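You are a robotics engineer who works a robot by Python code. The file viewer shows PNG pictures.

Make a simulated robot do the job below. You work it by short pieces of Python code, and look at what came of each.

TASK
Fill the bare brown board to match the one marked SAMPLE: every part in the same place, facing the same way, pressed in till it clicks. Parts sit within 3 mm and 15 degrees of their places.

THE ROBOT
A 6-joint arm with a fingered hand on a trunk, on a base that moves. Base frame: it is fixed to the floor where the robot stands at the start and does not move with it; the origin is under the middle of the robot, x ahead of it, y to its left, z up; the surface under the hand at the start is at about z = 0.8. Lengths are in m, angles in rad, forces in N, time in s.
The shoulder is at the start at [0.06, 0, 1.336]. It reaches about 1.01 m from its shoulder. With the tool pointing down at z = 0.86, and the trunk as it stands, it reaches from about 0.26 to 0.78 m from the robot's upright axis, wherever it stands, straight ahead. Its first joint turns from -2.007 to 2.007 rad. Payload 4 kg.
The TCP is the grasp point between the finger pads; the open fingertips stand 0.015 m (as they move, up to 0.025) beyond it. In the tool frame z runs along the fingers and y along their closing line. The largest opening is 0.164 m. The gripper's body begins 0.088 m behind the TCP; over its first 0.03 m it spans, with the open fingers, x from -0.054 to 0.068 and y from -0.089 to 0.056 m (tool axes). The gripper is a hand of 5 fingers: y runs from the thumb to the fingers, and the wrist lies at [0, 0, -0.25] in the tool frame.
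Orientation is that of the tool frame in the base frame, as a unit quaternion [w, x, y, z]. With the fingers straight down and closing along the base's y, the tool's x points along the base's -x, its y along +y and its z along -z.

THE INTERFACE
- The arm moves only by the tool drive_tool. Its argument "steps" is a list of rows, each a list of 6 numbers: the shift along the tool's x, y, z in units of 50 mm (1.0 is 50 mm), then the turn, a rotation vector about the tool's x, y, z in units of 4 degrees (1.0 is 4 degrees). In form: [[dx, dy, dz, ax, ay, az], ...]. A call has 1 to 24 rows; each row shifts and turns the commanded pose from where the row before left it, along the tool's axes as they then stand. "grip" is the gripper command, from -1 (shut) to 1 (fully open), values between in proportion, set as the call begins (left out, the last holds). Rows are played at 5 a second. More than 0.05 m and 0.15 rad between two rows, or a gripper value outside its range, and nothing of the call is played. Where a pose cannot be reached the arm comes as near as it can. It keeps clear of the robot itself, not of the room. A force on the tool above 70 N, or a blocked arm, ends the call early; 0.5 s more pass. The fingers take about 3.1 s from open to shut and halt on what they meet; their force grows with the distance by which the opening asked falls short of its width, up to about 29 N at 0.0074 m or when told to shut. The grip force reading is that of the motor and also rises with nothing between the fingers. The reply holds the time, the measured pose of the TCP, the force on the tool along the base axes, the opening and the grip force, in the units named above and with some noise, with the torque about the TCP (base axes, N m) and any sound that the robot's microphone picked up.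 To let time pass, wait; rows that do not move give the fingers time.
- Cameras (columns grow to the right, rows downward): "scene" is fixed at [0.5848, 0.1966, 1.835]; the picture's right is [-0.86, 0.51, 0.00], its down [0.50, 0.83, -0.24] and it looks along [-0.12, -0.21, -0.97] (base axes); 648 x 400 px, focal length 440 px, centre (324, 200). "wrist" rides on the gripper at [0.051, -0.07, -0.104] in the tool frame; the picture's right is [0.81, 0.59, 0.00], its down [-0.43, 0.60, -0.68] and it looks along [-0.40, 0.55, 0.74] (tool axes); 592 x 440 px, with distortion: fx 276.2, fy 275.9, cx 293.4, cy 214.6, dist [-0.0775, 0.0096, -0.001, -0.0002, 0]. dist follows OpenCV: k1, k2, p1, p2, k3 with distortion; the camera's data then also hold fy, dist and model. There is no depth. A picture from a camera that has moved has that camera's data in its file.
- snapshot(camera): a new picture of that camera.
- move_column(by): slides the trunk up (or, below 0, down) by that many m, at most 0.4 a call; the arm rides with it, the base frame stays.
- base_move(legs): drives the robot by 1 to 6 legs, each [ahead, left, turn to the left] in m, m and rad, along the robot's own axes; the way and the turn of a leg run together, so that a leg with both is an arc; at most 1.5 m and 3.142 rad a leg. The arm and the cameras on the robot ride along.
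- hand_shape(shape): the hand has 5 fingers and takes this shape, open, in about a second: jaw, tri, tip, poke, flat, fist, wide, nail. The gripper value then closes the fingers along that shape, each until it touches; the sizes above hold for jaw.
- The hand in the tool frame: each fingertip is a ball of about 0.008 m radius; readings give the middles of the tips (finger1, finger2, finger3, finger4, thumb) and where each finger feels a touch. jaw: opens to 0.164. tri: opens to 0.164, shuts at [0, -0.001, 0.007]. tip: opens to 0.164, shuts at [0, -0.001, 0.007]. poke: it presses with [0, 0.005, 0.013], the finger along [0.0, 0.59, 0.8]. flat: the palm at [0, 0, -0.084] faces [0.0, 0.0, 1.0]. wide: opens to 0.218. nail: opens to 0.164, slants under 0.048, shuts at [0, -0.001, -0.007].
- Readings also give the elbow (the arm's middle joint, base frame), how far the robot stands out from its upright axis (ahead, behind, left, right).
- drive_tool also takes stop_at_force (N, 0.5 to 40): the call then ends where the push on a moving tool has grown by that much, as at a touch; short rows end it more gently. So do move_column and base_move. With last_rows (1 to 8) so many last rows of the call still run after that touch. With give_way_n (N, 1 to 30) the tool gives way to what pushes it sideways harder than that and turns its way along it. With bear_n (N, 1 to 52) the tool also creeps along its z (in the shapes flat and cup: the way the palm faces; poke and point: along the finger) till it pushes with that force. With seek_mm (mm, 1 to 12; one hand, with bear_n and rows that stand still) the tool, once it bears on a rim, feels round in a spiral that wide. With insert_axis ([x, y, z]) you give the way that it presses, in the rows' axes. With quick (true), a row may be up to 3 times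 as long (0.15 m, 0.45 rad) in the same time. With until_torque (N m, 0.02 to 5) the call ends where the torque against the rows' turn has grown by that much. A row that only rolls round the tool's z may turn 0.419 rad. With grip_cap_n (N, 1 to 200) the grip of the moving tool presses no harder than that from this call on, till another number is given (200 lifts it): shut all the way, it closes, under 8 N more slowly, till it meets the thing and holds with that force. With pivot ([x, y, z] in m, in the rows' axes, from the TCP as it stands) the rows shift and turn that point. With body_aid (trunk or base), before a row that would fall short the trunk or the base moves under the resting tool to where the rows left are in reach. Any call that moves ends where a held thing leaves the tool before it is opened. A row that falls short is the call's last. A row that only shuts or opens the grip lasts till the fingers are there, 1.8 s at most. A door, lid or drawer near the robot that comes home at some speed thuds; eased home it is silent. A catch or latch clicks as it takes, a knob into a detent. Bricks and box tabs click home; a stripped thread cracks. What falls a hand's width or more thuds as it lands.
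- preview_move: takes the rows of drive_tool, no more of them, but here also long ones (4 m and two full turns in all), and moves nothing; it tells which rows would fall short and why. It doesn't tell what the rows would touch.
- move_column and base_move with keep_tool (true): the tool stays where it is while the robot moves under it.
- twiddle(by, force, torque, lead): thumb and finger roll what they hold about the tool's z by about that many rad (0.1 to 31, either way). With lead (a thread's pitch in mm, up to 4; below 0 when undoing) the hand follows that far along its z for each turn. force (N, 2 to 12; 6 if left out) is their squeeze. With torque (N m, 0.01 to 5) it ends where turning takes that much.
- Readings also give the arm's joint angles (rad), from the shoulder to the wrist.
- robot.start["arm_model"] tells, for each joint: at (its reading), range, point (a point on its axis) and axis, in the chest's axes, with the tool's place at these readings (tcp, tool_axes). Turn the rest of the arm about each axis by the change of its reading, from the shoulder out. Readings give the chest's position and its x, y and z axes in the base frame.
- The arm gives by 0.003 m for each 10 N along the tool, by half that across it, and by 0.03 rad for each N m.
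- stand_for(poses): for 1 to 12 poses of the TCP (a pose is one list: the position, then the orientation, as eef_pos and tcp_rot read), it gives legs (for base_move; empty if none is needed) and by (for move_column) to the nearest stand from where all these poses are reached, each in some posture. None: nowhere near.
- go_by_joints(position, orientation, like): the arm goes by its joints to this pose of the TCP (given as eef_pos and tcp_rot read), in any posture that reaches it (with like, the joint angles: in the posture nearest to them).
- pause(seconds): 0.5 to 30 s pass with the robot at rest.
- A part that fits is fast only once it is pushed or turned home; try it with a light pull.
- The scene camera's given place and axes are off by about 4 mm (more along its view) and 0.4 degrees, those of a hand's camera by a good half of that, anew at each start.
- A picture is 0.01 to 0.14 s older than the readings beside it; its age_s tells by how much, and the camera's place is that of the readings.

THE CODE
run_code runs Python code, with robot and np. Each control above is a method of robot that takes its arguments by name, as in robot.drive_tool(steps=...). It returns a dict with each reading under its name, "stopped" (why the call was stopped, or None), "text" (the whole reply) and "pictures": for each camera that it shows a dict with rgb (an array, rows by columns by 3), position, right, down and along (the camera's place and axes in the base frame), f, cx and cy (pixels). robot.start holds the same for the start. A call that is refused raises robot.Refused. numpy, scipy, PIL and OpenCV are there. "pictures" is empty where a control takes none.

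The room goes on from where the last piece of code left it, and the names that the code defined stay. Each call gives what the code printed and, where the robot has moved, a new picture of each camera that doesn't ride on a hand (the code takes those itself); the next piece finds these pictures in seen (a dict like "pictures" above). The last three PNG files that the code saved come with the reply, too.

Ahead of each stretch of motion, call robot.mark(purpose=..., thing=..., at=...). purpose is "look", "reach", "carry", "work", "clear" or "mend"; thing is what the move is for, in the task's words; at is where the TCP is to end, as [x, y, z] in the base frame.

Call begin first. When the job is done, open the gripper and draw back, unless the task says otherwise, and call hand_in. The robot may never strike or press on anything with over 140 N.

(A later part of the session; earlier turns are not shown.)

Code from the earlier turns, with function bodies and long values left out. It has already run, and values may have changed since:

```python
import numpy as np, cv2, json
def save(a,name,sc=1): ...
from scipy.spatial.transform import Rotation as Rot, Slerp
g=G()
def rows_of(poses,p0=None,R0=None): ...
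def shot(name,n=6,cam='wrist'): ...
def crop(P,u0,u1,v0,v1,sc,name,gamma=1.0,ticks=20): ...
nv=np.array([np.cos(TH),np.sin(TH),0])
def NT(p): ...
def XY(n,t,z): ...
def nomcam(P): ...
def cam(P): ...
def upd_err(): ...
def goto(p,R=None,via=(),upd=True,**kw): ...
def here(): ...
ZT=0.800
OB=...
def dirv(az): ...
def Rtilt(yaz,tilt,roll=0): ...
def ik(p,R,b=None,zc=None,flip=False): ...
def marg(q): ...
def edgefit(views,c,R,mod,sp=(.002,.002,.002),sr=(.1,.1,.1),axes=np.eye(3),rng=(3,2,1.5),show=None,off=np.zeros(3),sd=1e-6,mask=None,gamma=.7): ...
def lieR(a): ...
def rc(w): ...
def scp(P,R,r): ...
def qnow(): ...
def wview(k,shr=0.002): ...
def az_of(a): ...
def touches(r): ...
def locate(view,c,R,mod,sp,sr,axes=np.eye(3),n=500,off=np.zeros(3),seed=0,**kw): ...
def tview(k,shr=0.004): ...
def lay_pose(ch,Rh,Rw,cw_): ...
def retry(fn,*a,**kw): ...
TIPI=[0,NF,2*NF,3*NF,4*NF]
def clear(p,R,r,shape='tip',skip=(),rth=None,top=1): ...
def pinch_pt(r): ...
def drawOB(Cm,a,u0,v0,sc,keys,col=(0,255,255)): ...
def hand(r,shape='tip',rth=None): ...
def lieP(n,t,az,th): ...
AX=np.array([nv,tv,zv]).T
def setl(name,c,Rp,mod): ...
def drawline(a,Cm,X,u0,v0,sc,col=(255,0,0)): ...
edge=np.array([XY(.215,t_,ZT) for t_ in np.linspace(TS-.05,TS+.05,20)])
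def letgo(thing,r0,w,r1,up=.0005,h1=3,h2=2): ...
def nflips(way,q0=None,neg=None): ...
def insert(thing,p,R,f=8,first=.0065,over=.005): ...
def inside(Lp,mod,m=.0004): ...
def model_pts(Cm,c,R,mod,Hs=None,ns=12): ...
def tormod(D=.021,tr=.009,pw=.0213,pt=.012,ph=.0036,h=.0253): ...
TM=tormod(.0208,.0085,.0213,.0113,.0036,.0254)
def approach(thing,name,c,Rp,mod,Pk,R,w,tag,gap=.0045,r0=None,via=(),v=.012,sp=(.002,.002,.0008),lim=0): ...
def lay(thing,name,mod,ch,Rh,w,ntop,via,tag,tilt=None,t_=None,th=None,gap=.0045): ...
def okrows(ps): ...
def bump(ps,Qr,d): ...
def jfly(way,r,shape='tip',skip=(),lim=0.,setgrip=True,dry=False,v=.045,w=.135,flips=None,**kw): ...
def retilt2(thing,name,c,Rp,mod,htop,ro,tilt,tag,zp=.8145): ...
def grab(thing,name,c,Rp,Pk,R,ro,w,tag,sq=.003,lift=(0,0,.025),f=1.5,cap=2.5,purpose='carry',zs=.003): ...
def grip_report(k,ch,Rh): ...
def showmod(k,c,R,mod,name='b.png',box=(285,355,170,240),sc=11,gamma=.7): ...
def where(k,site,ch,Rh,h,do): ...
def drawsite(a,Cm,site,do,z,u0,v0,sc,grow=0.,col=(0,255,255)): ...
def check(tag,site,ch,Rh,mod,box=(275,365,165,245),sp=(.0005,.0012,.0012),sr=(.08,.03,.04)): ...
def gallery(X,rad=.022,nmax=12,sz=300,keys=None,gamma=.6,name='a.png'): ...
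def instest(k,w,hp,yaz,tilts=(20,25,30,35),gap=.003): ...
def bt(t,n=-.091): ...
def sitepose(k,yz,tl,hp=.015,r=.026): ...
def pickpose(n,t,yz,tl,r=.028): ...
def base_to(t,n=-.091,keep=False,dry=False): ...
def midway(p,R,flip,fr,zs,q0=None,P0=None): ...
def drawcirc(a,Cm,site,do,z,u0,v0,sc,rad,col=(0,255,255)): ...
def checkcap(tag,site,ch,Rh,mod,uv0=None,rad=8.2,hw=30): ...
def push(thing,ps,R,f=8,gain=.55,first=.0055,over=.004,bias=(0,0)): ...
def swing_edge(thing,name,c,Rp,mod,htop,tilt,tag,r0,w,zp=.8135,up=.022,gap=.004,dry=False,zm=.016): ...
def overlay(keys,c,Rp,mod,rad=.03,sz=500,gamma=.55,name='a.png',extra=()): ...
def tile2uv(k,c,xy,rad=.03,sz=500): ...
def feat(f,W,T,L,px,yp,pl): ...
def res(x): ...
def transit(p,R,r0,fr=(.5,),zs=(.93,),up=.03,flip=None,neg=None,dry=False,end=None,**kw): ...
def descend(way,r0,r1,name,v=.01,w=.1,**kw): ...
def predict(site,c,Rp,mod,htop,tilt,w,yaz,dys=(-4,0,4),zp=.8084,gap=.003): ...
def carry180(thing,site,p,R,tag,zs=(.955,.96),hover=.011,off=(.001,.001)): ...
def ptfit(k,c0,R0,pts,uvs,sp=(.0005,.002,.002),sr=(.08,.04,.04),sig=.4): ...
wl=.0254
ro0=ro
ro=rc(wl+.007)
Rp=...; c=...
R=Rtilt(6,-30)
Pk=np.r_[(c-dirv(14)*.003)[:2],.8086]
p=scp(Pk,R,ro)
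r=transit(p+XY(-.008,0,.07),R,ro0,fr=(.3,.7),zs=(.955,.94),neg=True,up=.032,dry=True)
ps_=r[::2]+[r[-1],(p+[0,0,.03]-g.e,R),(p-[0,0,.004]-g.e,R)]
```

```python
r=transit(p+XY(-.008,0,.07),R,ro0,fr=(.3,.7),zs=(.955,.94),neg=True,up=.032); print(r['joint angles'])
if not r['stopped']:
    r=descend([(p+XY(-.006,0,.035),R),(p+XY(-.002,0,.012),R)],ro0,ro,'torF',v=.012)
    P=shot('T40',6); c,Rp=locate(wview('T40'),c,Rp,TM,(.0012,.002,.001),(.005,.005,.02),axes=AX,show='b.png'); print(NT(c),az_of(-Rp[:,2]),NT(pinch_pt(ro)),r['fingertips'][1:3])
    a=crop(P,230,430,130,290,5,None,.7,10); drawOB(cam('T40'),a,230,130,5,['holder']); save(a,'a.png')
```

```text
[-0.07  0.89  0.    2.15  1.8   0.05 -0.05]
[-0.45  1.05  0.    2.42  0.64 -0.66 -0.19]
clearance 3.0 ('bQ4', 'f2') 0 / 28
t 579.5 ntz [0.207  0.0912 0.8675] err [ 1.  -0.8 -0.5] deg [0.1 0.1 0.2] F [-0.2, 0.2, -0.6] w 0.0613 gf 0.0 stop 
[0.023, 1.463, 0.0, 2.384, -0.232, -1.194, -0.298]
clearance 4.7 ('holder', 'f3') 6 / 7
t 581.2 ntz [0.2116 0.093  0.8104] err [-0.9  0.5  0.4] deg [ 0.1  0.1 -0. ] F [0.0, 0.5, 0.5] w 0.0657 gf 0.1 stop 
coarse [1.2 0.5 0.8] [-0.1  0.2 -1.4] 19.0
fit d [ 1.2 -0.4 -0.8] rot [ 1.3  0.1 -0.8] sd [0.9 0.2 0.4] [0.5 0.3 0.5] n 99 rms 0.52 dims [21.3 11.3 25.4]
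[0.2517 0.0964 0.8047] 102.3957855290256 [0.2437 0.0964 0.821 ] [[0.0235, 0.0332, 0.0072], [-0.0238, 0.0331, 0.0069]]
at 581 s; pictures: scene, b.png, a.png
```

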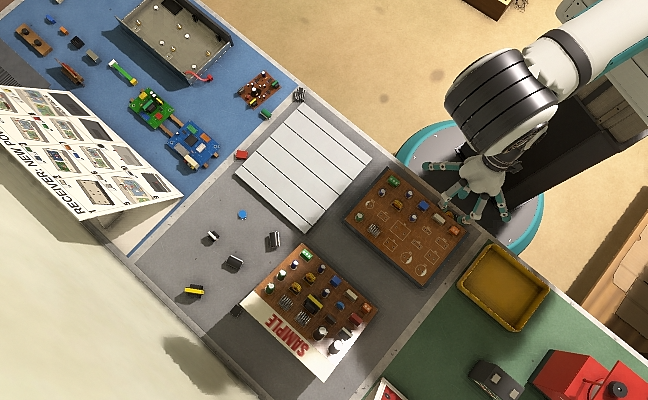

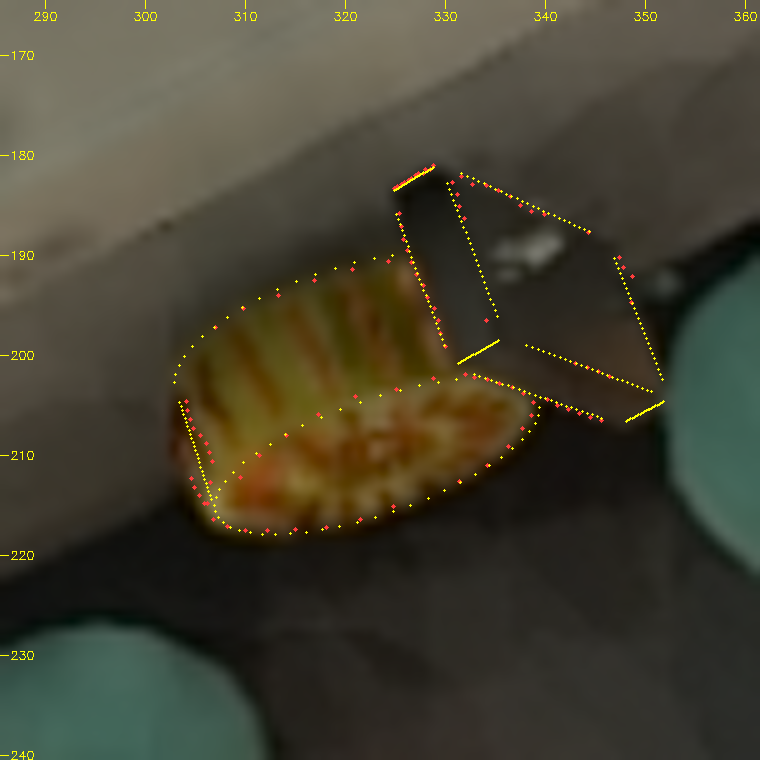

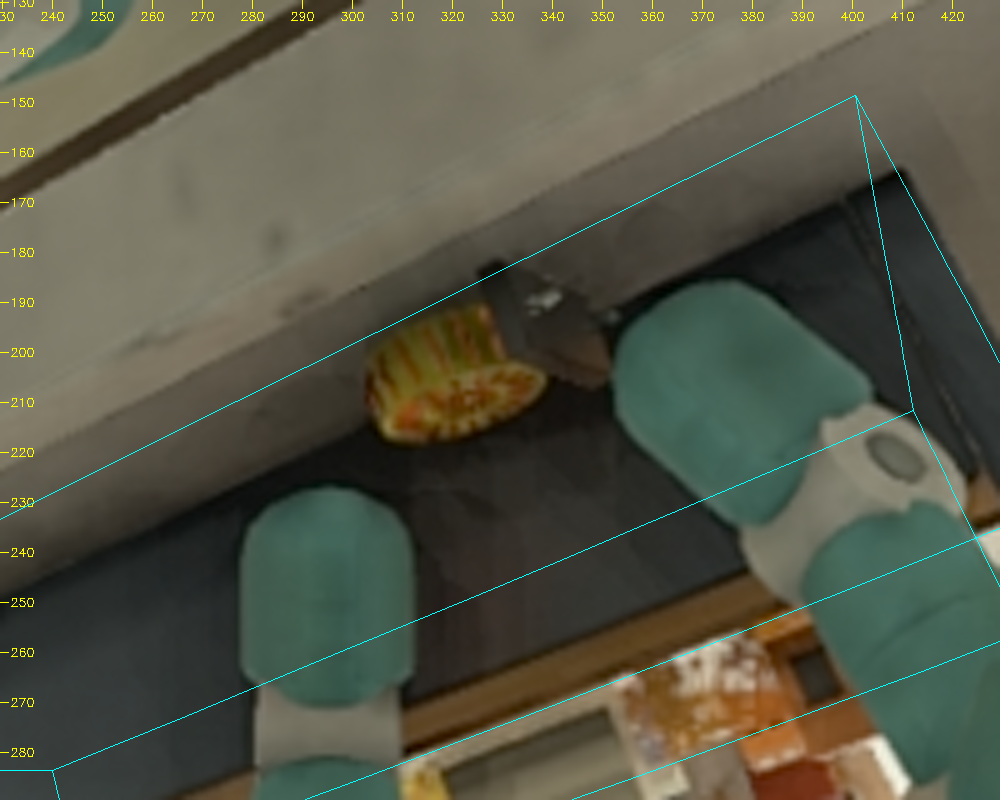

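```python
c=XY(.2503,.0964,.8053); Rp=lieR(dirv(103)); R=Rtilt(7,-30); Pk=np.r_[(c-dirv(13)*.0032)[:2],.8086]
ch,Rh=grab('toroid','torF',c,Rp,Pk,R,ro,wl+.0004,'T41',sq=.0034,lift=None,cap=2.5,zs=.003)
grip_report('T41a',ch,Rh)
```

```text
t 582.7 ntz [0.2143 0.0919 0.801 ] err [-0.7 -0.1 -0. ] deg [-0.1  0.3  0.1] F [-0.4, -0.5, 0.1] w 0.0657 gf 0.0 stop 
t 583.5 ntz [0.2185 0.0913 0.8025] err [ 0.5 -0.7 -0.3] deg [-0.1  0.3  0.1] F [0.6, -0.6, 0.2] w 0.0619 gf 2.4 stop 
t 584.6 ntz [0.2181 0.0913 0.8027] err [-0.4 -0.1  0.2] deg [-0.1  0.3  0.1] F [0.4, 0.3, 0.8] w 0.057 gf 0.1 stop stopped in row 3: the force on the tool changed by as much a
pinch pt [0.2471 0.0949 0.8115] want [0.2472 0.0957 0.8086]
t 585.8 ntz [0.221  0.0914 0.8028] err [-0.1 -0.4 -2.1] deg [-0.1  0.1 -0. ] F [-1.8, 0.0, 0.4] w 0.053 gf 2.5 stop 
    mean force: [-0.93, -0.16, -0.18]
    touch: [-, [0.0158, 0.0288, 0.0108], [-0.0127, 0.0262, 0.0054], -, -]
[[0.0204, 0.0259, 0.0068], [-0.0197, 0.0246, 0.0061]] [0.0, -0.0334, 0.0059]
balls in part frame (mm) [[-1.8, 4.5, -19.3], [-7.4, 4.5, 20.4]]
at 586 s; pictures: scene, a.png
```

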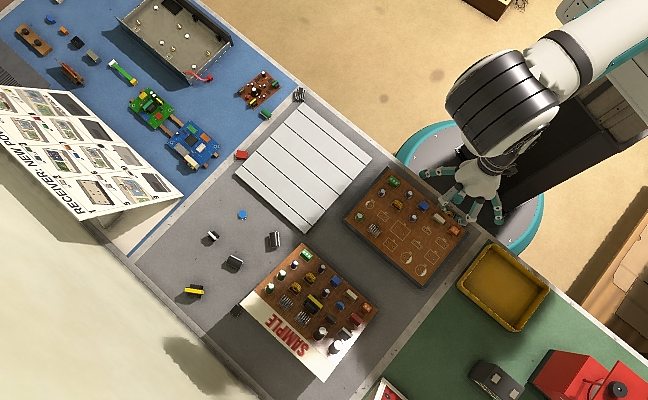

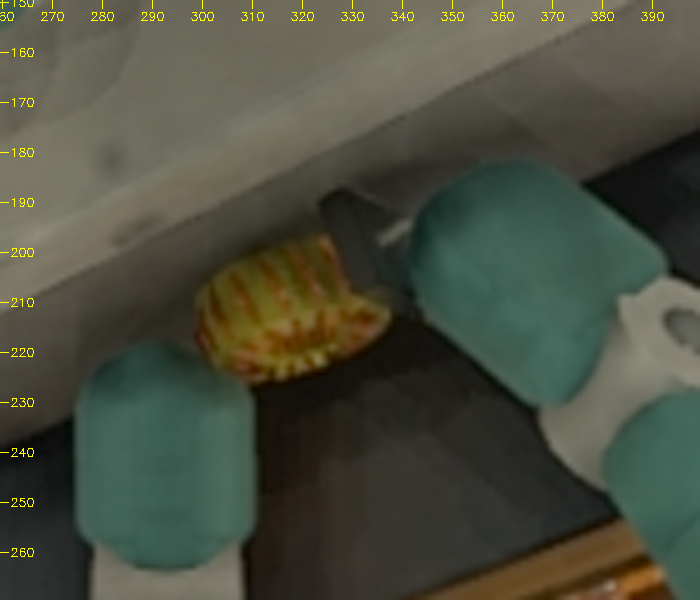

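```python
robot.mark(purpose='carry',thing='toroid',at=list(XY(.224,-.21,.815)))
r=retry(goto,here()+XY(-.014,-.006,.016),v=.007,via=[(here()+XY(-.005,0,.003),g.R)])
P2=shot('T42',6); save(crop(P2,260,400,150,270,6,None,.6,10),'a.png'); print(r['fingertips'])
ch,Rh=locate(tview('T42'),ch,Rh,TM,(.001,.0015,.0015),(.08,.04,.06),show='b.png'); grip_report('T42',ch,Rh); print(ch,Rh.round(3))
pl,Rl=lay_pose(ch,Rh,lieR(nv),XY(.225,-.24,ZT+.00565)); print('natural',az_of(Rl[:,1]),np.degrees(np.arcsin(-Rl[2,1])),np.degrees(np.arcsin(Rl[2,0])))
```

```text
t 587.2 ntz [0.2065 0.0855 0.8201] err [-0.6 -0.5 -0.8] deg [0.  0.3 0.2] F [0.0, 0.3, -0.7] w 0.0499 gf 0.0 stop 
    touch: [-, [0.0165, 0.0292, 0.0126], [-0.014, 0.0263, 0.0072], -, -]
[[0.104, -0.0337, -0.0035], [0.0204, 0.0259, 0.0068], [-0.0197, 0.0246, 0.0061], [-0.1032, -0.034, -0.0035], [0.0001, -0.0311, 0.006]]
coarse [-0.9 -0.8 -0.2] [1.6 0.8 1. ] 24.1
fit d [-0.  -0.1  0.3] rot [0.  1.2 0.3] sd [0.3 0.5 0.6] [0.5 0.6 0.4] n 108 rms 0.51 dims [21.3 11.3 25.4]
balls in part frame (mm) [[-1.1, 4.1, -20.4], [-6.7, 5.7, 19.4]]
[0.0005 0.026  0.0127] [[ 0.102 -0.042 -0.994]
 [ 0.851  0.522  0.065]
 [ 0.516 -0.852  0.089]]
natural -94.37104003459608 -31.446359775917287 -2.412320995720904
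at 587 s; pictures: scene, a.png, b.png
```

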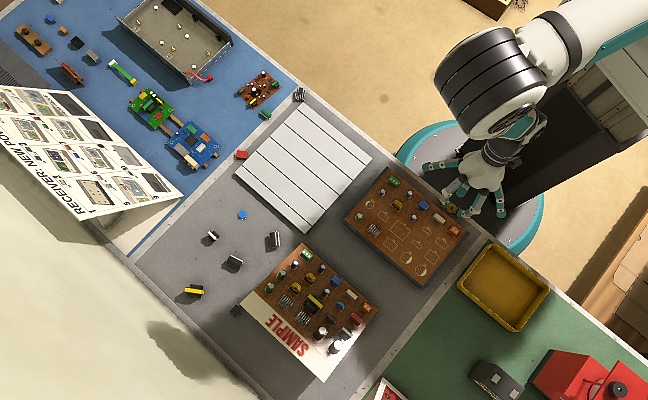

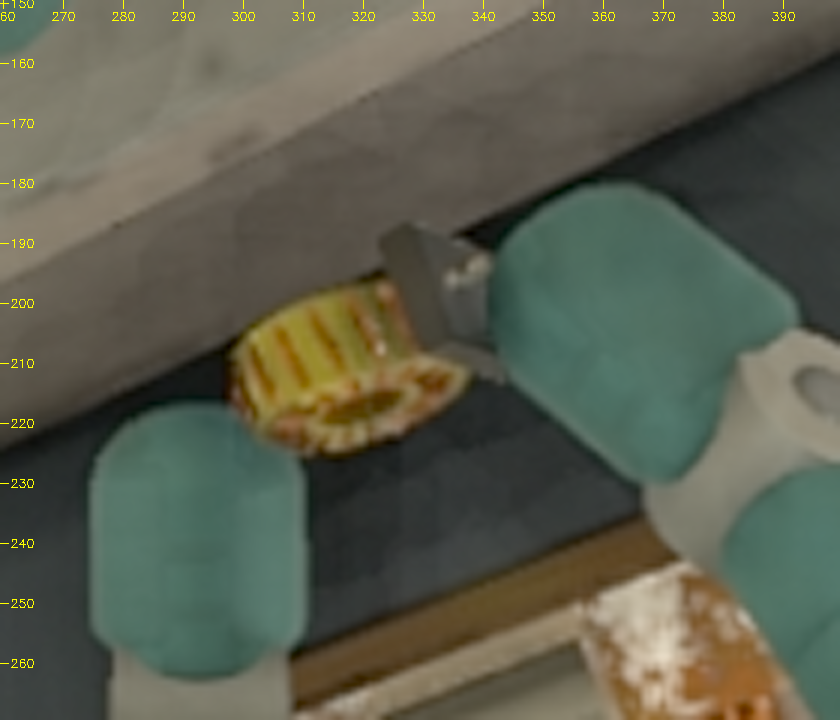

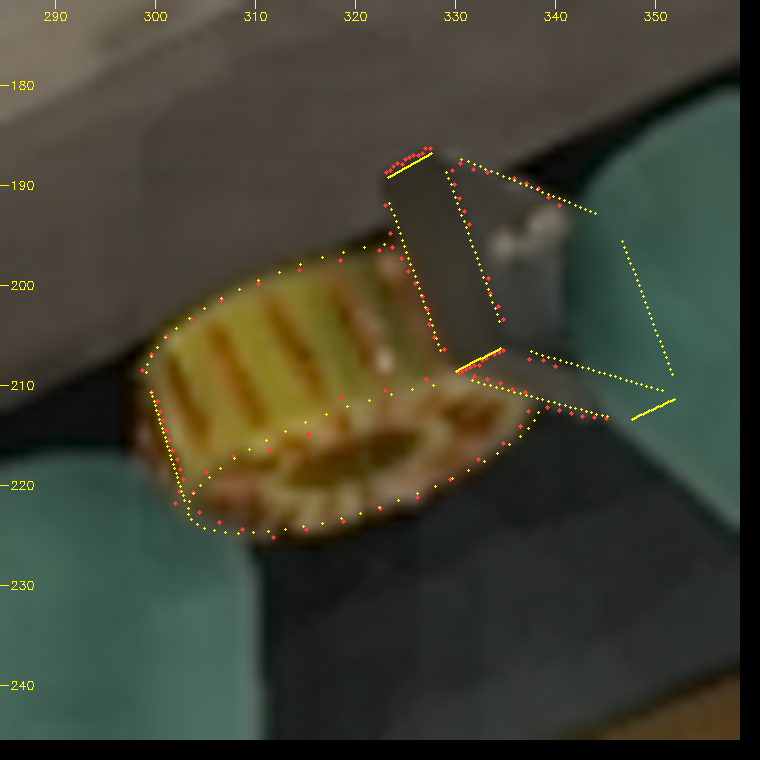

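```python
cw=here()+g.R@ch; print(NT(cw))
Rq=Rtilt(-8,-31); 
way=[(XY(.237,.05,.8092)-g.R@ch,g.R),(XY(.237,-.10,.8092)-g.R@ch,g.R),(XY(.235,-.17,.8092)-Rq@ch,Rq)]
r=jfly(way,g.rl,setgrip=False,v=.03,w=.1,flips=nflips(way))
P2=shot('T43',6); save(crop(P2,260,400,150,270,6,None,.6,10),'a.png'); print(r['fingertips'],r['joint angles'])
```

```text
[0.2351 0.0894 0.8221]
clearance 6.4 ('table', 'f3') 3 / 11
t 590.7 ntz [ 0.2084 -0.1654  0.807 ] err [1.6 1.6 0.3] deg [-0.1  0.3 -0.3] F [0.4, 0.8, 0.4] w 0.0483 gf 0.0 stop 
    touch: [-, [0.0158, 0.0302, 0.0133], [-0.0139, 0.0264, 0.0077], -, -]
[[0.1131, -0.0365, -0.011], [0.0204, 0.0259, 0.0068], [-0.019, 0.026, 0.0068], [-0.1132, -0.0371, -0.0112], [-0.0001, -0.0322, 0.0073]] [0.848, 1.45, 0.0, 1.953, -0.733, -0.707, -0.346]
at 591 s; pictures: scene, a.png
```

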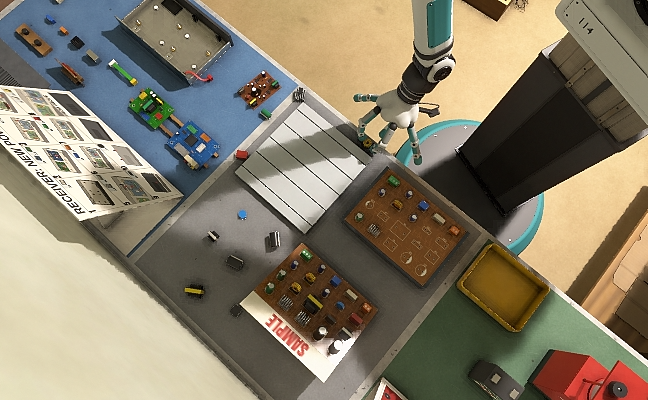

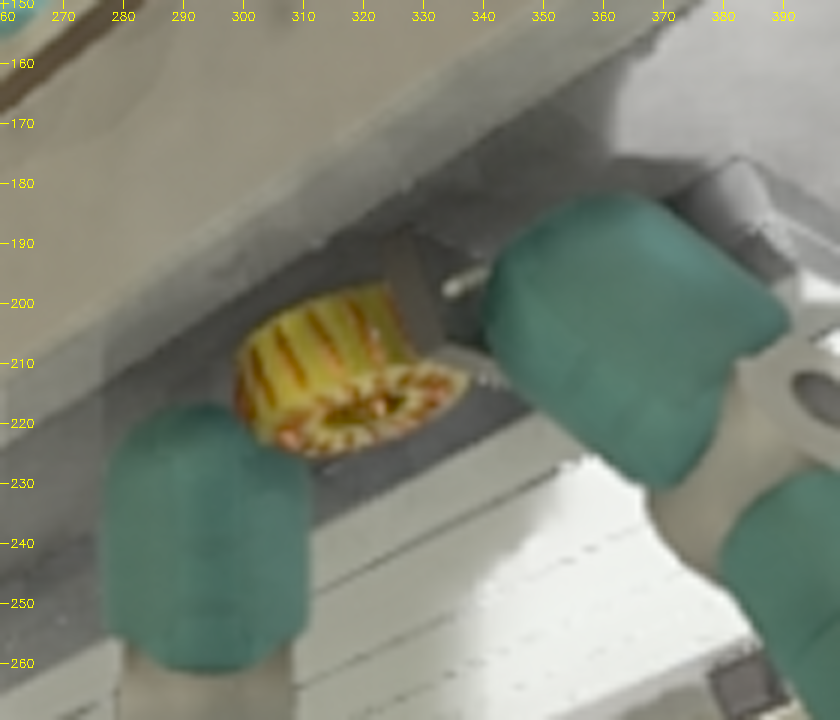

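```python
pc=np.array([0,.026,.0068]); W=lambda n,t,z,yz,tl:(XY(n,t,z)-Rtilt(yz,tl)@pc,Rtilt(yz,tl))
way=[W(.231,-.225,.8195,-12,-16),W(.230,-.25,.822,-40,-3),W(.227,-.25,.822,-75,2),W(.2235,-.25,.821,-94,3)]
print([ik(a,b,flip=f).round(2)[4:].tolist() for (a,b),f in zip(way,nflips(way))])
r=jfly(way,g.rl,setgrip=False,v=.03,w=.14,flips=nflips(way))
if not r['stopped'] and touches(r):
    pl,Rl=W(.2235,-.25,.8135,-94,3)
    r=goto(pl,Rl,v=.002,stop_at_force=2,upd=False); g.R=Rl
    print('pinch',NT(here()+Rl@pc))
P=shot('T44',6); a=crop(P,260,440,150,290,5,None,.7,10); drawline(a,cam('T44'),edge,260,150,5); save(a,'a.png')
```

```text
[[-0.73, -0.32, -0.15], [0.7, 0.02, -0.97], [0.08, 0.15, 0.29], [0.2, 0.17, 0.5]]
clearance 7.9 ('plate', 'f2') 11 / 16
t 594.5 ntz [ 0.2245 -0.2236  0.8272] err [-1.   0.5 -2. ] deg [ 0.  -0.  -0.1] F [0.9, 0.2, -1.1] w 0.0484 gf 0.1 stop 
    touch: [-, [0.0159, 0.0297, 0.0136], [-0.0128, 0.026, 0.0082], -, -]
t 596.0 ntz [ 0.2253 -0.2257  0.8231] err [ 0.4 -1.2  1.4] deg [-0.   0.1 -0. ] F [-0.3, 0.6, 2.0] w 0.0482 gf 0.1 stop 
    touch: [-, [0.0161, 0.0281, 0.0126], [-0.0143, 0.0271, 0.0079], -, -]
pinch [ 0.2235 -0.25    0.8135]
at 596 s; pictures: scene, a.png
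```

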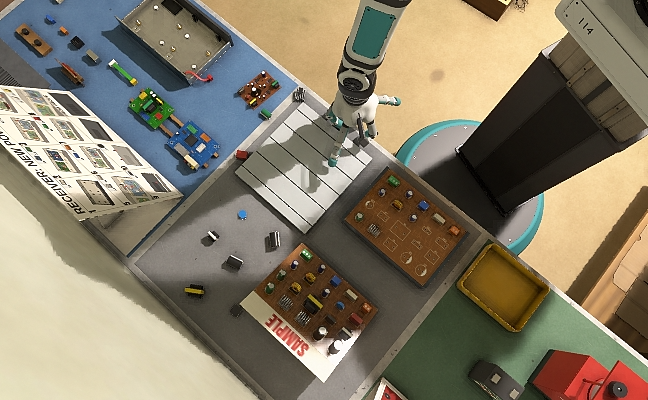

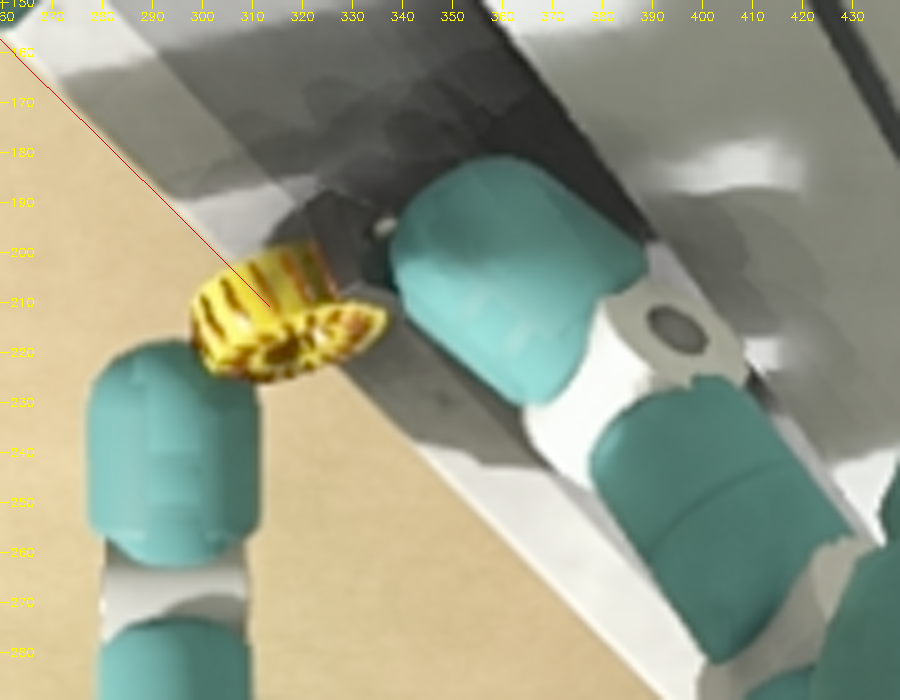

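```python
upd_err(); yv=np.r_[Rl[:2,1]/np.linalg.norm(Rl[:2,1]),0]; p0=here()
r=goto(p0-yv*.007-[0,0,.0048],Rl,via=[(p0-yv*.0037-[0,0,.0019],Rl)],v=.002,stop_at_force=3,upd=False); g.R=Rl
if not r['stopped']: upd_err()
print('pinch',NT(here()+Rl@pc))
P=shot('T45',6); a=crop(P,260,440,150,290,5,None,.7,10); drawline(a,cam('T45'),edge,260,150,5); save(a,'a.png')
c,Rp=locate(wview('T45'),np.r_[(here()+Rl@pc+yv*.004)[:2],.8056],lieR(nv),TM,(.002,.003,.0008),(.1,.02,.06),axes=AX,show='b.png'); print(NT(c),az_of(-Rp[:,2]),NT(Rp[:,1]))
```

```text
t 597.3 ntz [ 0.2254 -0.2221  0.8221] err [-1.   3.4 -1. ] deg [-0.1  0.1 -0.1] F [-0.1, -0.5, 1.0] w 0.0482 gf 0.1 stop stopped in row 4: the force on the tool changed by as much a
    touch: [-, [0.016, 0.0305, 0.013], [-0.0143, 0.0267, 0.0071], -, -]
pinch [ 0.2236 -0.2477  0.8139]
coarse [-2.6  2.2  0.4] [ 0.5 -0.   7.6] 18.6
fit d [ 0.3 -0.2  0. ] rot [-2.3 -2.4  2.2] sd [0.3 0.4 0.7] [1.  1.3 0.6] n 65 rms 0.71 dims [21.3 11.3 25.4]
[ 0.221  -0.2496  0.806 ] 9.816583824777247 [-0.0422  0.0302  0.9987]
at 597 s; pictures: scene, a.png, b.png
```

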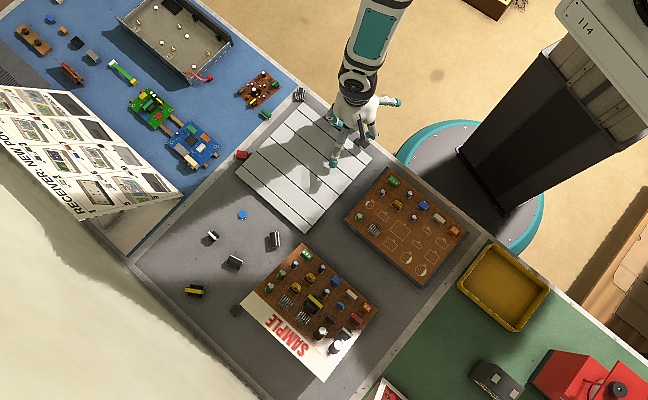

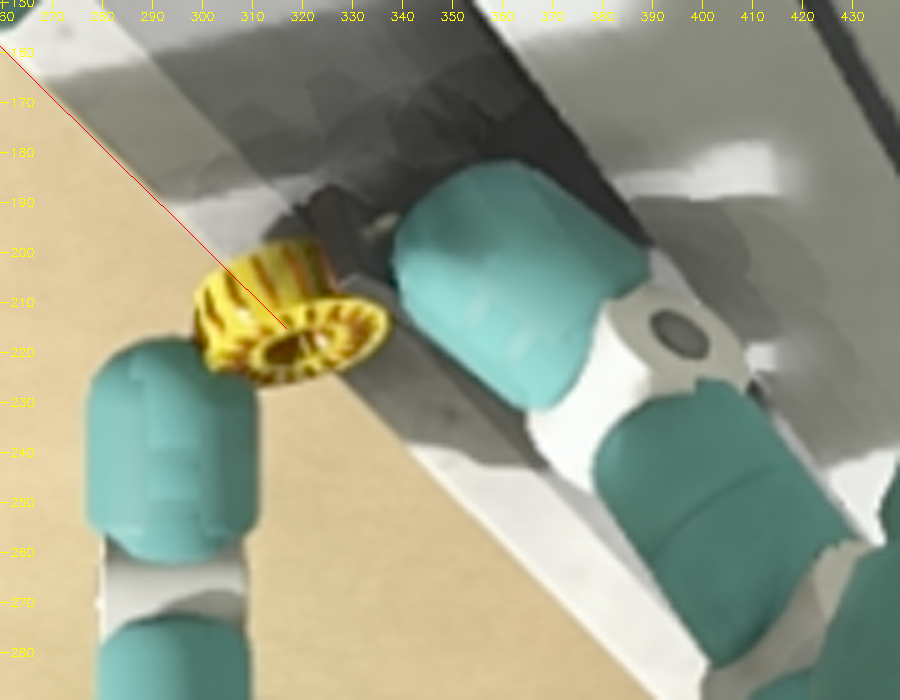

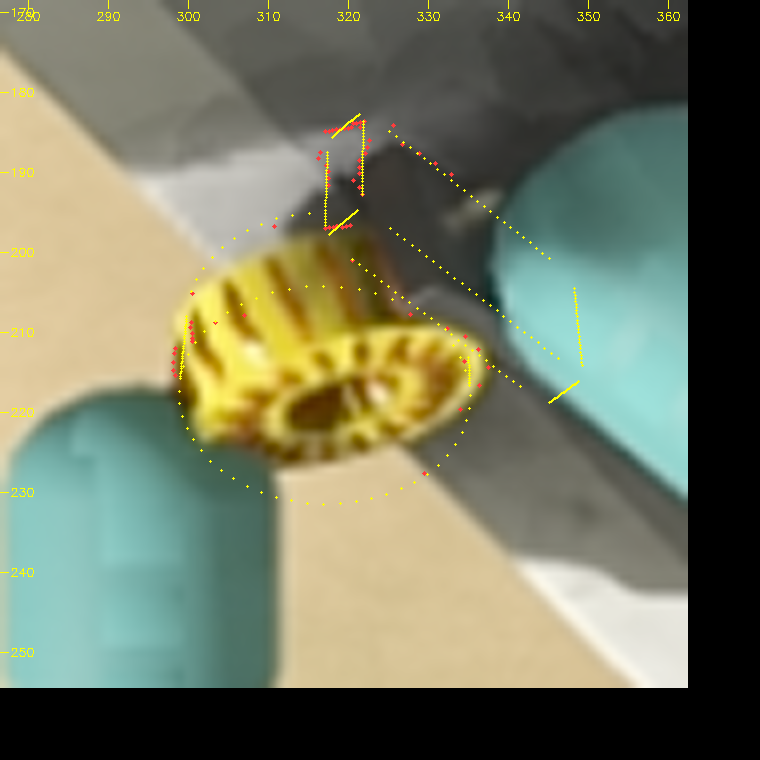

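```python
f=pc; Q=Rot.from_euler('x',-8,degrees=True).as_matrix()
for d in(-8,8):
    Q=Rot.from_euler('x',d,degrees=True).as_matrix(); c3,R3=locate(tview('T45'),f+Q@(ch-f),Q@Rh,TM,(.001,.001,.001),(.06,.04,.05),show='b.png' if d>0 else 'a.png'); n_=nomcam(g.pics['T45']); cw=n_['pt']+n_['Rt']@c3; Rw=n_['Rt']@R3
    print(NT(cw),az_of(-Rw[:,2]),NT(Rw[:,1]),NT(Rw[:,2]))
    S=np.array([[i,-1,l] for i in(-1,1) for l in(-1,1)])*np.array(TM[1])/2; print([NT(cw+Rw@s) for s in S])
```

```text
coarse [-1.  -0.4 -0.2] [-1.8 -0.6  1.1] 25.4
fit d [-0.7  1.2  1.6] rot [ 0.   0.5 -1.6] sd [0.3 0.5 0.7] [0.6 0.8 0.6] n 82 rms 0.48 dims [21.3 11.3 25.4]
[ 0.2223 -0.2489  0.8067] 0.7684364247731607 [-0.0636 -0.4124  0.9088] [-0.997  -0.0134 -0.0758]
[array([ 0.2348, -0.2367,  0.8069]), array([ 0.2095, -0.2371,  0.805 ]), array([ 0.2357, -0.2561,  0.7981]), array([ 0.2104, -0.2565,  0.7962])]
coarse [-0.4 -0.2 -0.2] [-3.9  1.  -3.8] 24.0
fit d [ 0.3 -0.3 -0.4] rot [ 0.1  0.6 -1. ] sd [0.3 0.5 0.7] [0.6 0.7 0.6] n 80 rms 0.64 dims [21.3 11.3 25.4]
[ 0.224  -0.2462  0.8088] 3.7844315985885775 [-0.0553 -0.6226  0.7806] [-0.9903 -0.0655 -0.1224]
[array([ 0.2355, -0.2335,  0.8124]), array([ 0.2104, -0.2352,  0.8093]), array([ 0.2383, -0.2501,  0.7994]), array([ 0.2131, -0.2518,  0.7963])]
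at 597 s; pictures: a.png, b.png
```

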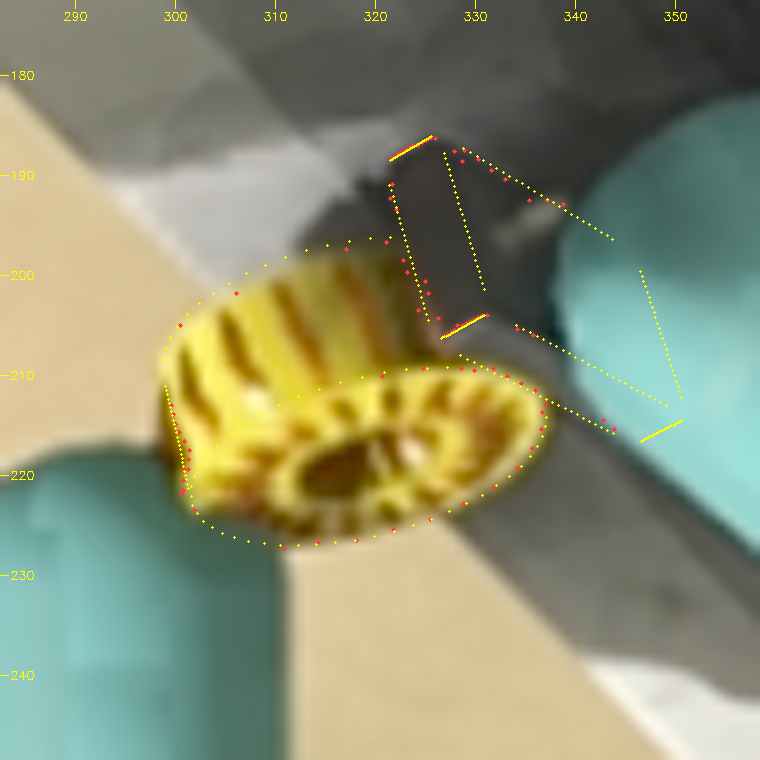

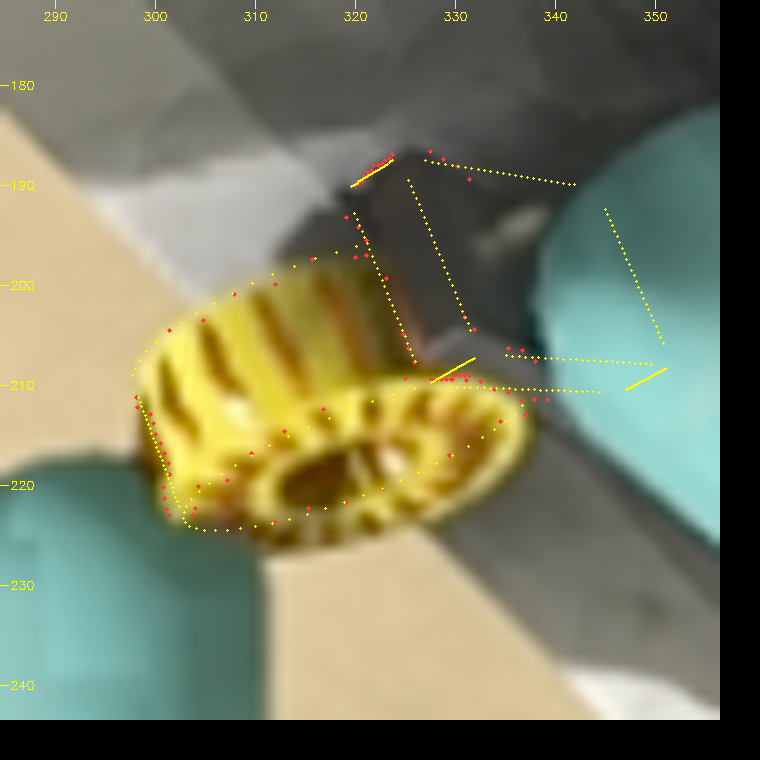

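```python
p0=here(); r=goto(p0-yv*.004+XY(.002,0,-.002),Rl,v=.002,stop_at_force=4,upd=False); g.R=Rl
if not r['stopped']: upd_err()
ro=rc(wl+.006)
r=letgo('toroid',g.rl,wl,ro,up=.0003); upd_err()
P=shot('T46',6); a=crop(P,260,440,150,290,5,None,.7,10); drawline(a,cam('T46'),edge,260,150,5); save(a,'a.png')
c,Rp=locate(wview('T46'),XY(.224,-.245,.8053),lieR(nv),TM,(.002,.003,.0008),(.005,.005,.08),axes=AX,show='b.png'); print(NT(c),az_of(-Rp[:,2]),NT(pinch_pt(ro))); setl('torF',c,Rp,TM)
```

```text
t 598.6 ntz [ 0.2271 -0.2226  0.8216] err [ 1.8  0.1 -0.5] deg [-0.1  0.1 -0.1] F [-0.3, -0.4, 0.0] w 0.0484 gf 0.0 stop stopped in row 4: the force on the tool changed by as much a
    touch: [-, [0.016, 0.0302, 0.0124], [-0.0149, 0.0253, 0.0067], -, -]
t 600.1 ntz [ 0.2272 -0.2187  0.822 ] err [-0.  -0.8 -0.1] deg [-0.   0.1 -0. ] F [1.1, 0.6, 0.4] w 0.0579 gf 0.1 stop 
    mean force: [0.08, 0.4, 0.4]
    touch: [-, [0.0162, 0.0338, 0.0118], [-0.0135, 0.0322, 0.0059], -, -]
t 601.4 ntz [ 0.2264 -0.2154  0.8217] err [-1.3  0.2 -0.5] deg [-0.   0.1 -0. ] F [0.5, -0.2, 0.7] w 0.0656 gf 0.1 stop 
    mean force: [-0.41, -0.13, 0.45]
x of f2,f3 [ 23.1 -23. ] free
coarse [ 0.3 -0.5  0.2] [-0.  -0.1  0.3] 28.2
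fit d [-0.6 -1.6 -2.2] rot [-0.3 -2.5  0.3] sd [0.3 0.4 0.6] [0.4 0.7 0.4] n 110 rms 0.47 dims [21.3 11.3 25.4]
[ 0.2237 -0.2471  0.8033] 0.5422188726691298 [ 0.2241 -0.2475  0.813 ]
at 601 s; pictures: scene, a.png, b.png
```

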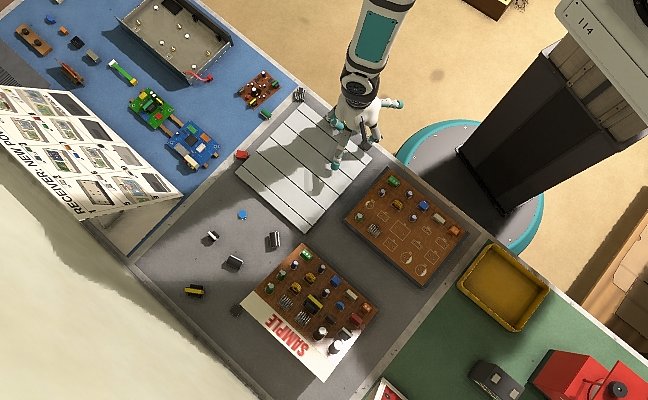

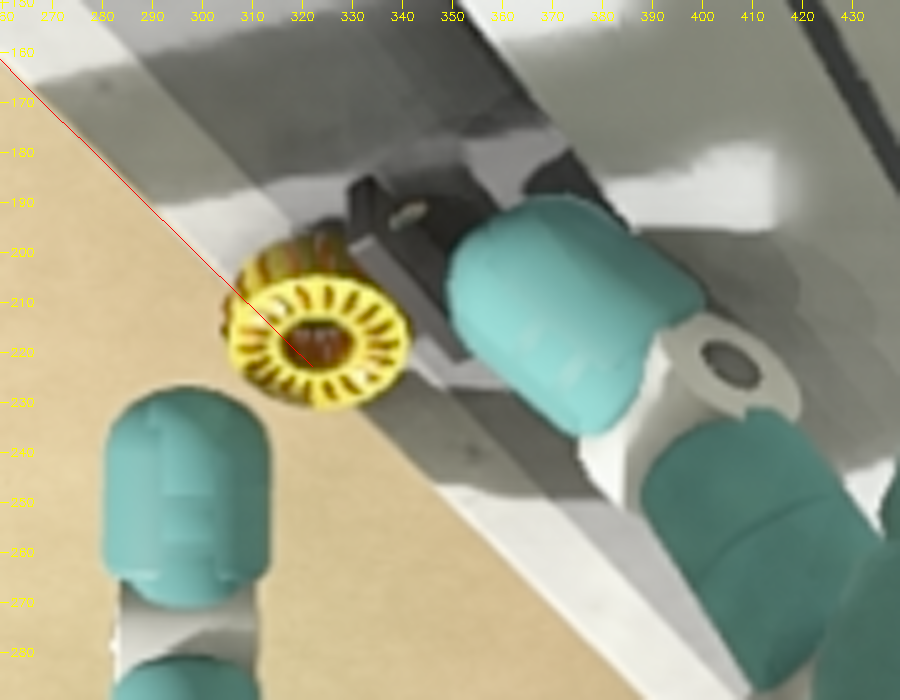

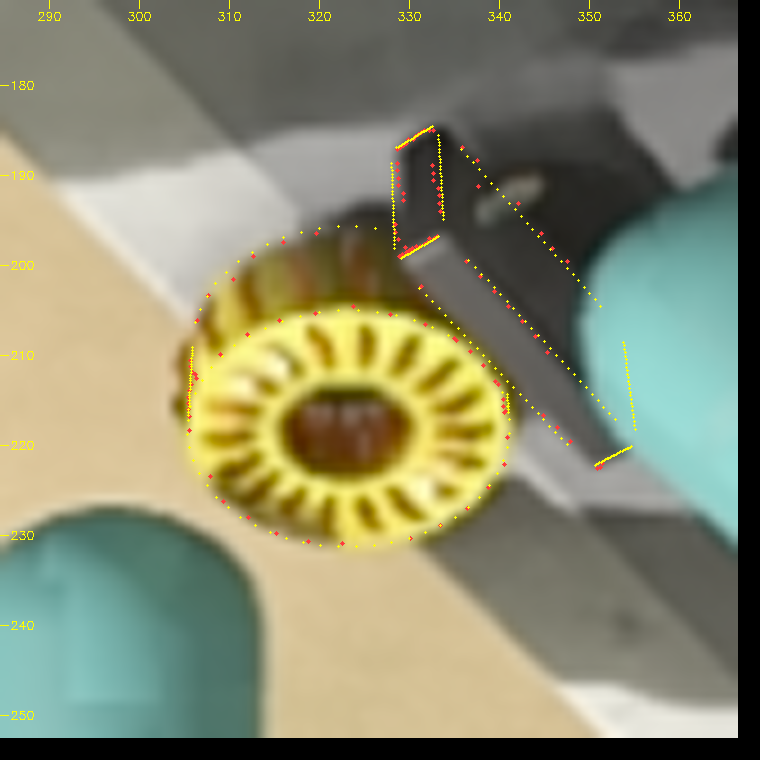

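```python
c=XY(.2238,-.246,.8054); Rp=lieR(dirv(.5)); setl('torF',c,Rp,TM); w=.0213
for tl in(-60,-65,-68):
    print(tl); predict('L9',c,Rp,TM,.008,tl,w,0,dys=(0,),zp=.8086)
instest('L9',.0213,.014,0,tilts=(20,25,30)); instest('L9',.0213,.014,180,tilts=(25,30,35))
```

```text
-60
ins yaz -0.0 tilt 30.0 roll -0.0 pinch h 17.4
  dy 0 [([1.46, -0.18, 0.87, -0.12], 0.55), ([1.46, 2.96, -0.87, 3.02], -0.1)] [(0.9, 'bC5', 'f3'), (2.1, 'bQ4', 'f2')] [(-0.9, 'bC5', 'f3'), (4.8, 'bQ4', 'f2')] edge [(1.6, 'table', 'f2'), (30.8, 'plate', 'f3')]
-65
ins yaz -0.0 tilt 25.0 roll -0.0 pinch h 17.4
  dy 0 [([1.55, -0.18, 0.73, -0.13], 0.68), ([1.55, 2.96, -0.73, 3.02], -0.1)] [(2.2, 'bC5', 'f3'), (2.8, 'bQ4', 'f2')] [(1.4, 'bC5', 'f3'), (6.3, 'bQ4', 'f2')] edge [(1.6, 'table', 'f2'), (30.8, 'plate', 'f3')]
-68
ins yaz 0.0 tilt 22.0 roll -0.0 pinch h 17.4
  dy 0 [([1.61, -0.18, 0.65, -0.13], 0.76), ([1.61, 2.96, -0.65, 3.01], -0.1)] [(2.2, 'bL14', 'th'), (2.9, 'bQ4', 'f2')] [(2.9, 'bC5', 'f3'), (6.5, 'bQ4', 'f2')] edge [(1.6, 'table', 'f2'), (30.8, 'plate', 'f3')]
L9 0 20 [[(-2.6, 'bL14', 'th'), (3.7, 'bC5', 'f3')], [(3.0, 'bC5', 'f3'), (7.0, 'holder', 'f2')]] [np.float64(0.84), np.float64(-0.09)] [[-0.01, 1.24, 0.0, 1.66, -0.19, 0.58, -0.13], [-0.01, 1.24, 0.0, 1.66, 2.95, -0.58, 3.01]]
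L9 0 25 [[(0.7, 'bL14', 'th'), (1.5, 'bC5', 'f3')], [(0.8, 'bC5', 'f3'), (7.0, 'holder', 'f2')]] [np.float64(0.7), np.float64(-0.09)] [[-0.02, 1.28, 0.0, 1.58, -0.19, 0.71, -0.12], [-0.02, 1.28, 0.0, 1.58, 2.96, -0.71, 3.02]]
L9 0 30 [[(-0.7, 'bC5', 'f3'), (2.4, 'bQ4', 'f2')], [(-0.6, 'bC5', 'f3'), (5.1, 'bQ4', 'f2')]] [np.float64(0.57), np.float64(-0.09)] [[-0.03, 1.32, 0.0, 1.49, -0.19, 0.85, -0.12], [-0.03, 1.32, 0.0, 1.49, 2.96, -0.85, 3.02]]
L9 180 25 [[(-4.1, 'bQ4', 'th'), (3.4, 'bL14', 'f3')], [(4.8, 'bC15', 'f2'), (6.8, 'bL14', 'f3')]] [np.float64(-0.07), np.float64(0.08)] [[0.12, 1.2, 0.0, 2.03, -0.36, -0.52, 3.07], [0.12, 1.2, 0.0, 2.03, 2.78, 0.52, -0.07]]
L9 180 30 [[(-0.0, 'bQ4', 'th'), (2.8, 'bL14', 'f3')], [(2.5, 'bC15', 'f2'), (6.2, 'bL14', 'f3')]] [np.float64(-0.04), np.float64(0.09)] [[0.14, 1.22, 0.0, 2.06, -0.37, -0.65, 3.04], [0.14, 1.22, 0.0, 2.06, 2.77, 0.65, -0.1]]
L9 180 35 [[(0.7, 'bC15', 'f2'), (2.4, 'bL14', 'f3')], [(0.7, 'bC15', 'f2'), (5.7, 'bL14', 'f3')]] [np.float64(-0.01), np.float64(0.11)] [[0.17, 1.25, 0.0, 2.08, -0.39, -0.78, 3.02], [0.17, 1.25, 0.0, 2.08, 2.76, 0.78, -0.12]]
at 601 s; pictures: none, as the robot has not moved
```

```python
CYL={'bC19','bC13','bC15','bC5','bC10','bC2','bC1'}
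def clear(p,R,r,shape='tip',skip=(),rth=None,top=1):
    Hs,nm=hand(r,shape,rth); W=p+Hs[:,:3]@R.T; out=[]
    for k,(c,Rb,h) in OB.items():
        if k in skip or (np.linalg.norm(c-p)-np.linalg.norm(h)>.33): continue
        q=np.abs((W-c)@Rb)-h
        if k in CYL: q=np.c_[np.linalg.norm(((W-c)@Rb)[:,:2],axis=1)-h[0],q[:,2]]
        d=np.linalg.norm(np.maximum(q,0),axis=1)+np.minimum(q.max(1),0)-Hs[:,3]
        if k in('table','plate','holder'): d[TIPI]+=np.where((q[TIPI,:2]<0).all(1),0.003,0)
        i=d.argmin(); out.append((float(round(d[i]*1e3,1)),k,nm[i]))
    out.sort(); return out[0] if top==1 else out[:top]
instest('L9',.0213,.014,0,tilts=(25,28,31))
swing_edge('toroid','torF',c,Rp,TM,.008,-64,'T47',ro,w,zp=.8140,up=.018,dry=True,zm=.022); print(g.Qr[:,4:].round(2))
```

```text
L9 0 25 [[(0.7, 'bL14', 'th'), (2.4, 'bC5', 'f3')], [(2.9, 'bC5', 'f3'), (7.0, 'holder', 'f2')]] [np.float64(0.7), np.float64(-0.09)] [[-0.02, 1.28, 0.0, 1.58, -0.19, 0.71, -0.12], [-0.02, 1.28, 0.0, 1.58, 2.96, -0.71, 3.02]]
L9 0 28 [[(1.0, 'bC5', 'f3'), (3.0, 'bL14', 'th')], [(1.0, 'bC5', 'f3'), (5.9, 'bQ4', 'f2')]] [np.float64(0.62), np.float64(-0.09)] [[-0.03, 1.31, 0.0, 1.53, -0.19, 0.79, -0.12], [-0.03, 1.31, 0.0, 1.53, 2.96, -0.79, 3.02]]
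L9 0 31 [[(-0.2, 'bC5', 'f3'), (2.0, 'bQ4', 'f2')], [(-0.8, 'bC5', 'f3'), (4.7, 'bQ4', 'f2')]] [np.float64(0.54), np.float64(-0.09)] [[-0.03, 1.33, 0.0, 1.47, -0.18, 0.87, -0.12], [-0.03, 1.33, 0.0, 1.47, 2.96, -0.87, 3.02]]
[ 0.76  1.23  0.    1.98 -0.54 -0.34  0.24]
clearance 11.7 ('ltorF', 'f3') 0 / 16
every row is in reach
fingertips at the last pose, as now bent (base frame): [[0.191, -0.08, 0.79], [0.271, -0.148, 0.837], [0.286, -0.192, 0.837], [0.262, -0.295, 0.79], [0.238, -0.183, 0.776]] 16
[[ 0.21  0.15  0.5 ]
 [ 0.13  0.1   0.47]
 [ 0.03  0.04  0.43]
 [-0.08 -0.03  0.4 ]
 [-0.19 -0.11  0.36]
 [-0.3  -0.19  0.32]
 [-0.43 -0.27  0.28]
 [-0.56 -0.36  0.23]
 [-0.7  -0.44  0.18]
 [-0.84 -0.53  0.14]
 [-0.98 -0.62  0.09]
 [-1.11 -0.71  0.05]
 [-1.24 -0.79  0.01]
 [-1.36 -0.87 -0.03]
 [-1.44 -0.92 -0.06]
 [-1.48 -0.95 -0.07]]
at 601 s; pictures: scene
```

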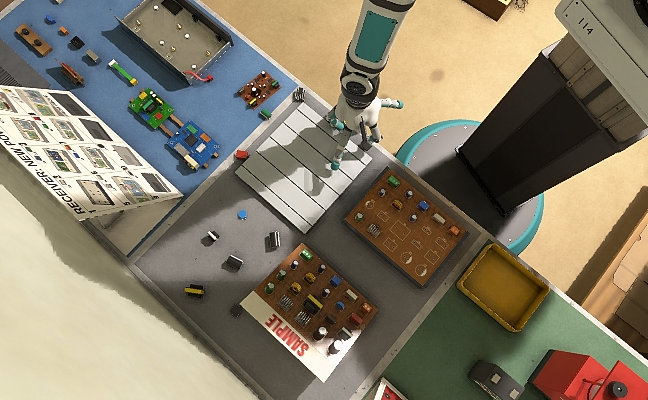

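```python
c,Rp,ro=swing_edge('toroid','torF',c,Rp,TM,.008,-64,'T47',ro,w,zp=.8140,up=.018,zm=.022)
```

```text
[ 0.76  1.23  0.    1.98 -0.54 -0.34  0.24]
clearance 11.7 ('ltorF', 'f3') 0 / 16
t 605.0 ntz [ 0.1885 -0.2476  0.8134] err [ 0.7 -1.2 -0.3] deg [0.2 0.1 0.1] F [0.2, 0.1, -0.6] w 0.0659 gf 0.1 stop 
clearance 7.0 ('table', 'f2') 5 / 6
t 606.7 ntz [ 0.2001 -0.2468  0.789 ] err [ 1.1 -0.3 -0.1] deg [ 0.  -0.1 -0.1] F [-0.3, -0.7, -0.1] w 0.0618 gf 0.1 stop 
[1.236, 1.787, 0.0, 1.382, -1.539, -1.119, -0.031]
coarse [ 0.  -0.4  3. ] [ 0.  -0.1  0.6] 24.0
fit d [-1.2  0.4 -0. ] rot [ 2.2 -0.  -1.4] sd [1.  0.3 0.2] [0.5 0.3 0.8] n 90 rms 0.6 dims [21.3 11.3 25.4]
[ 0.2226 -0.246   0.8084] -0.36902893700071654 [ 0.2201 -0.2466  0.8139] [[0.0221, 0.0313, 0.0065], [-0.0229, 0.0311, 0.0061]]
at 607 s; pictures: scene, b.png, a.png
```

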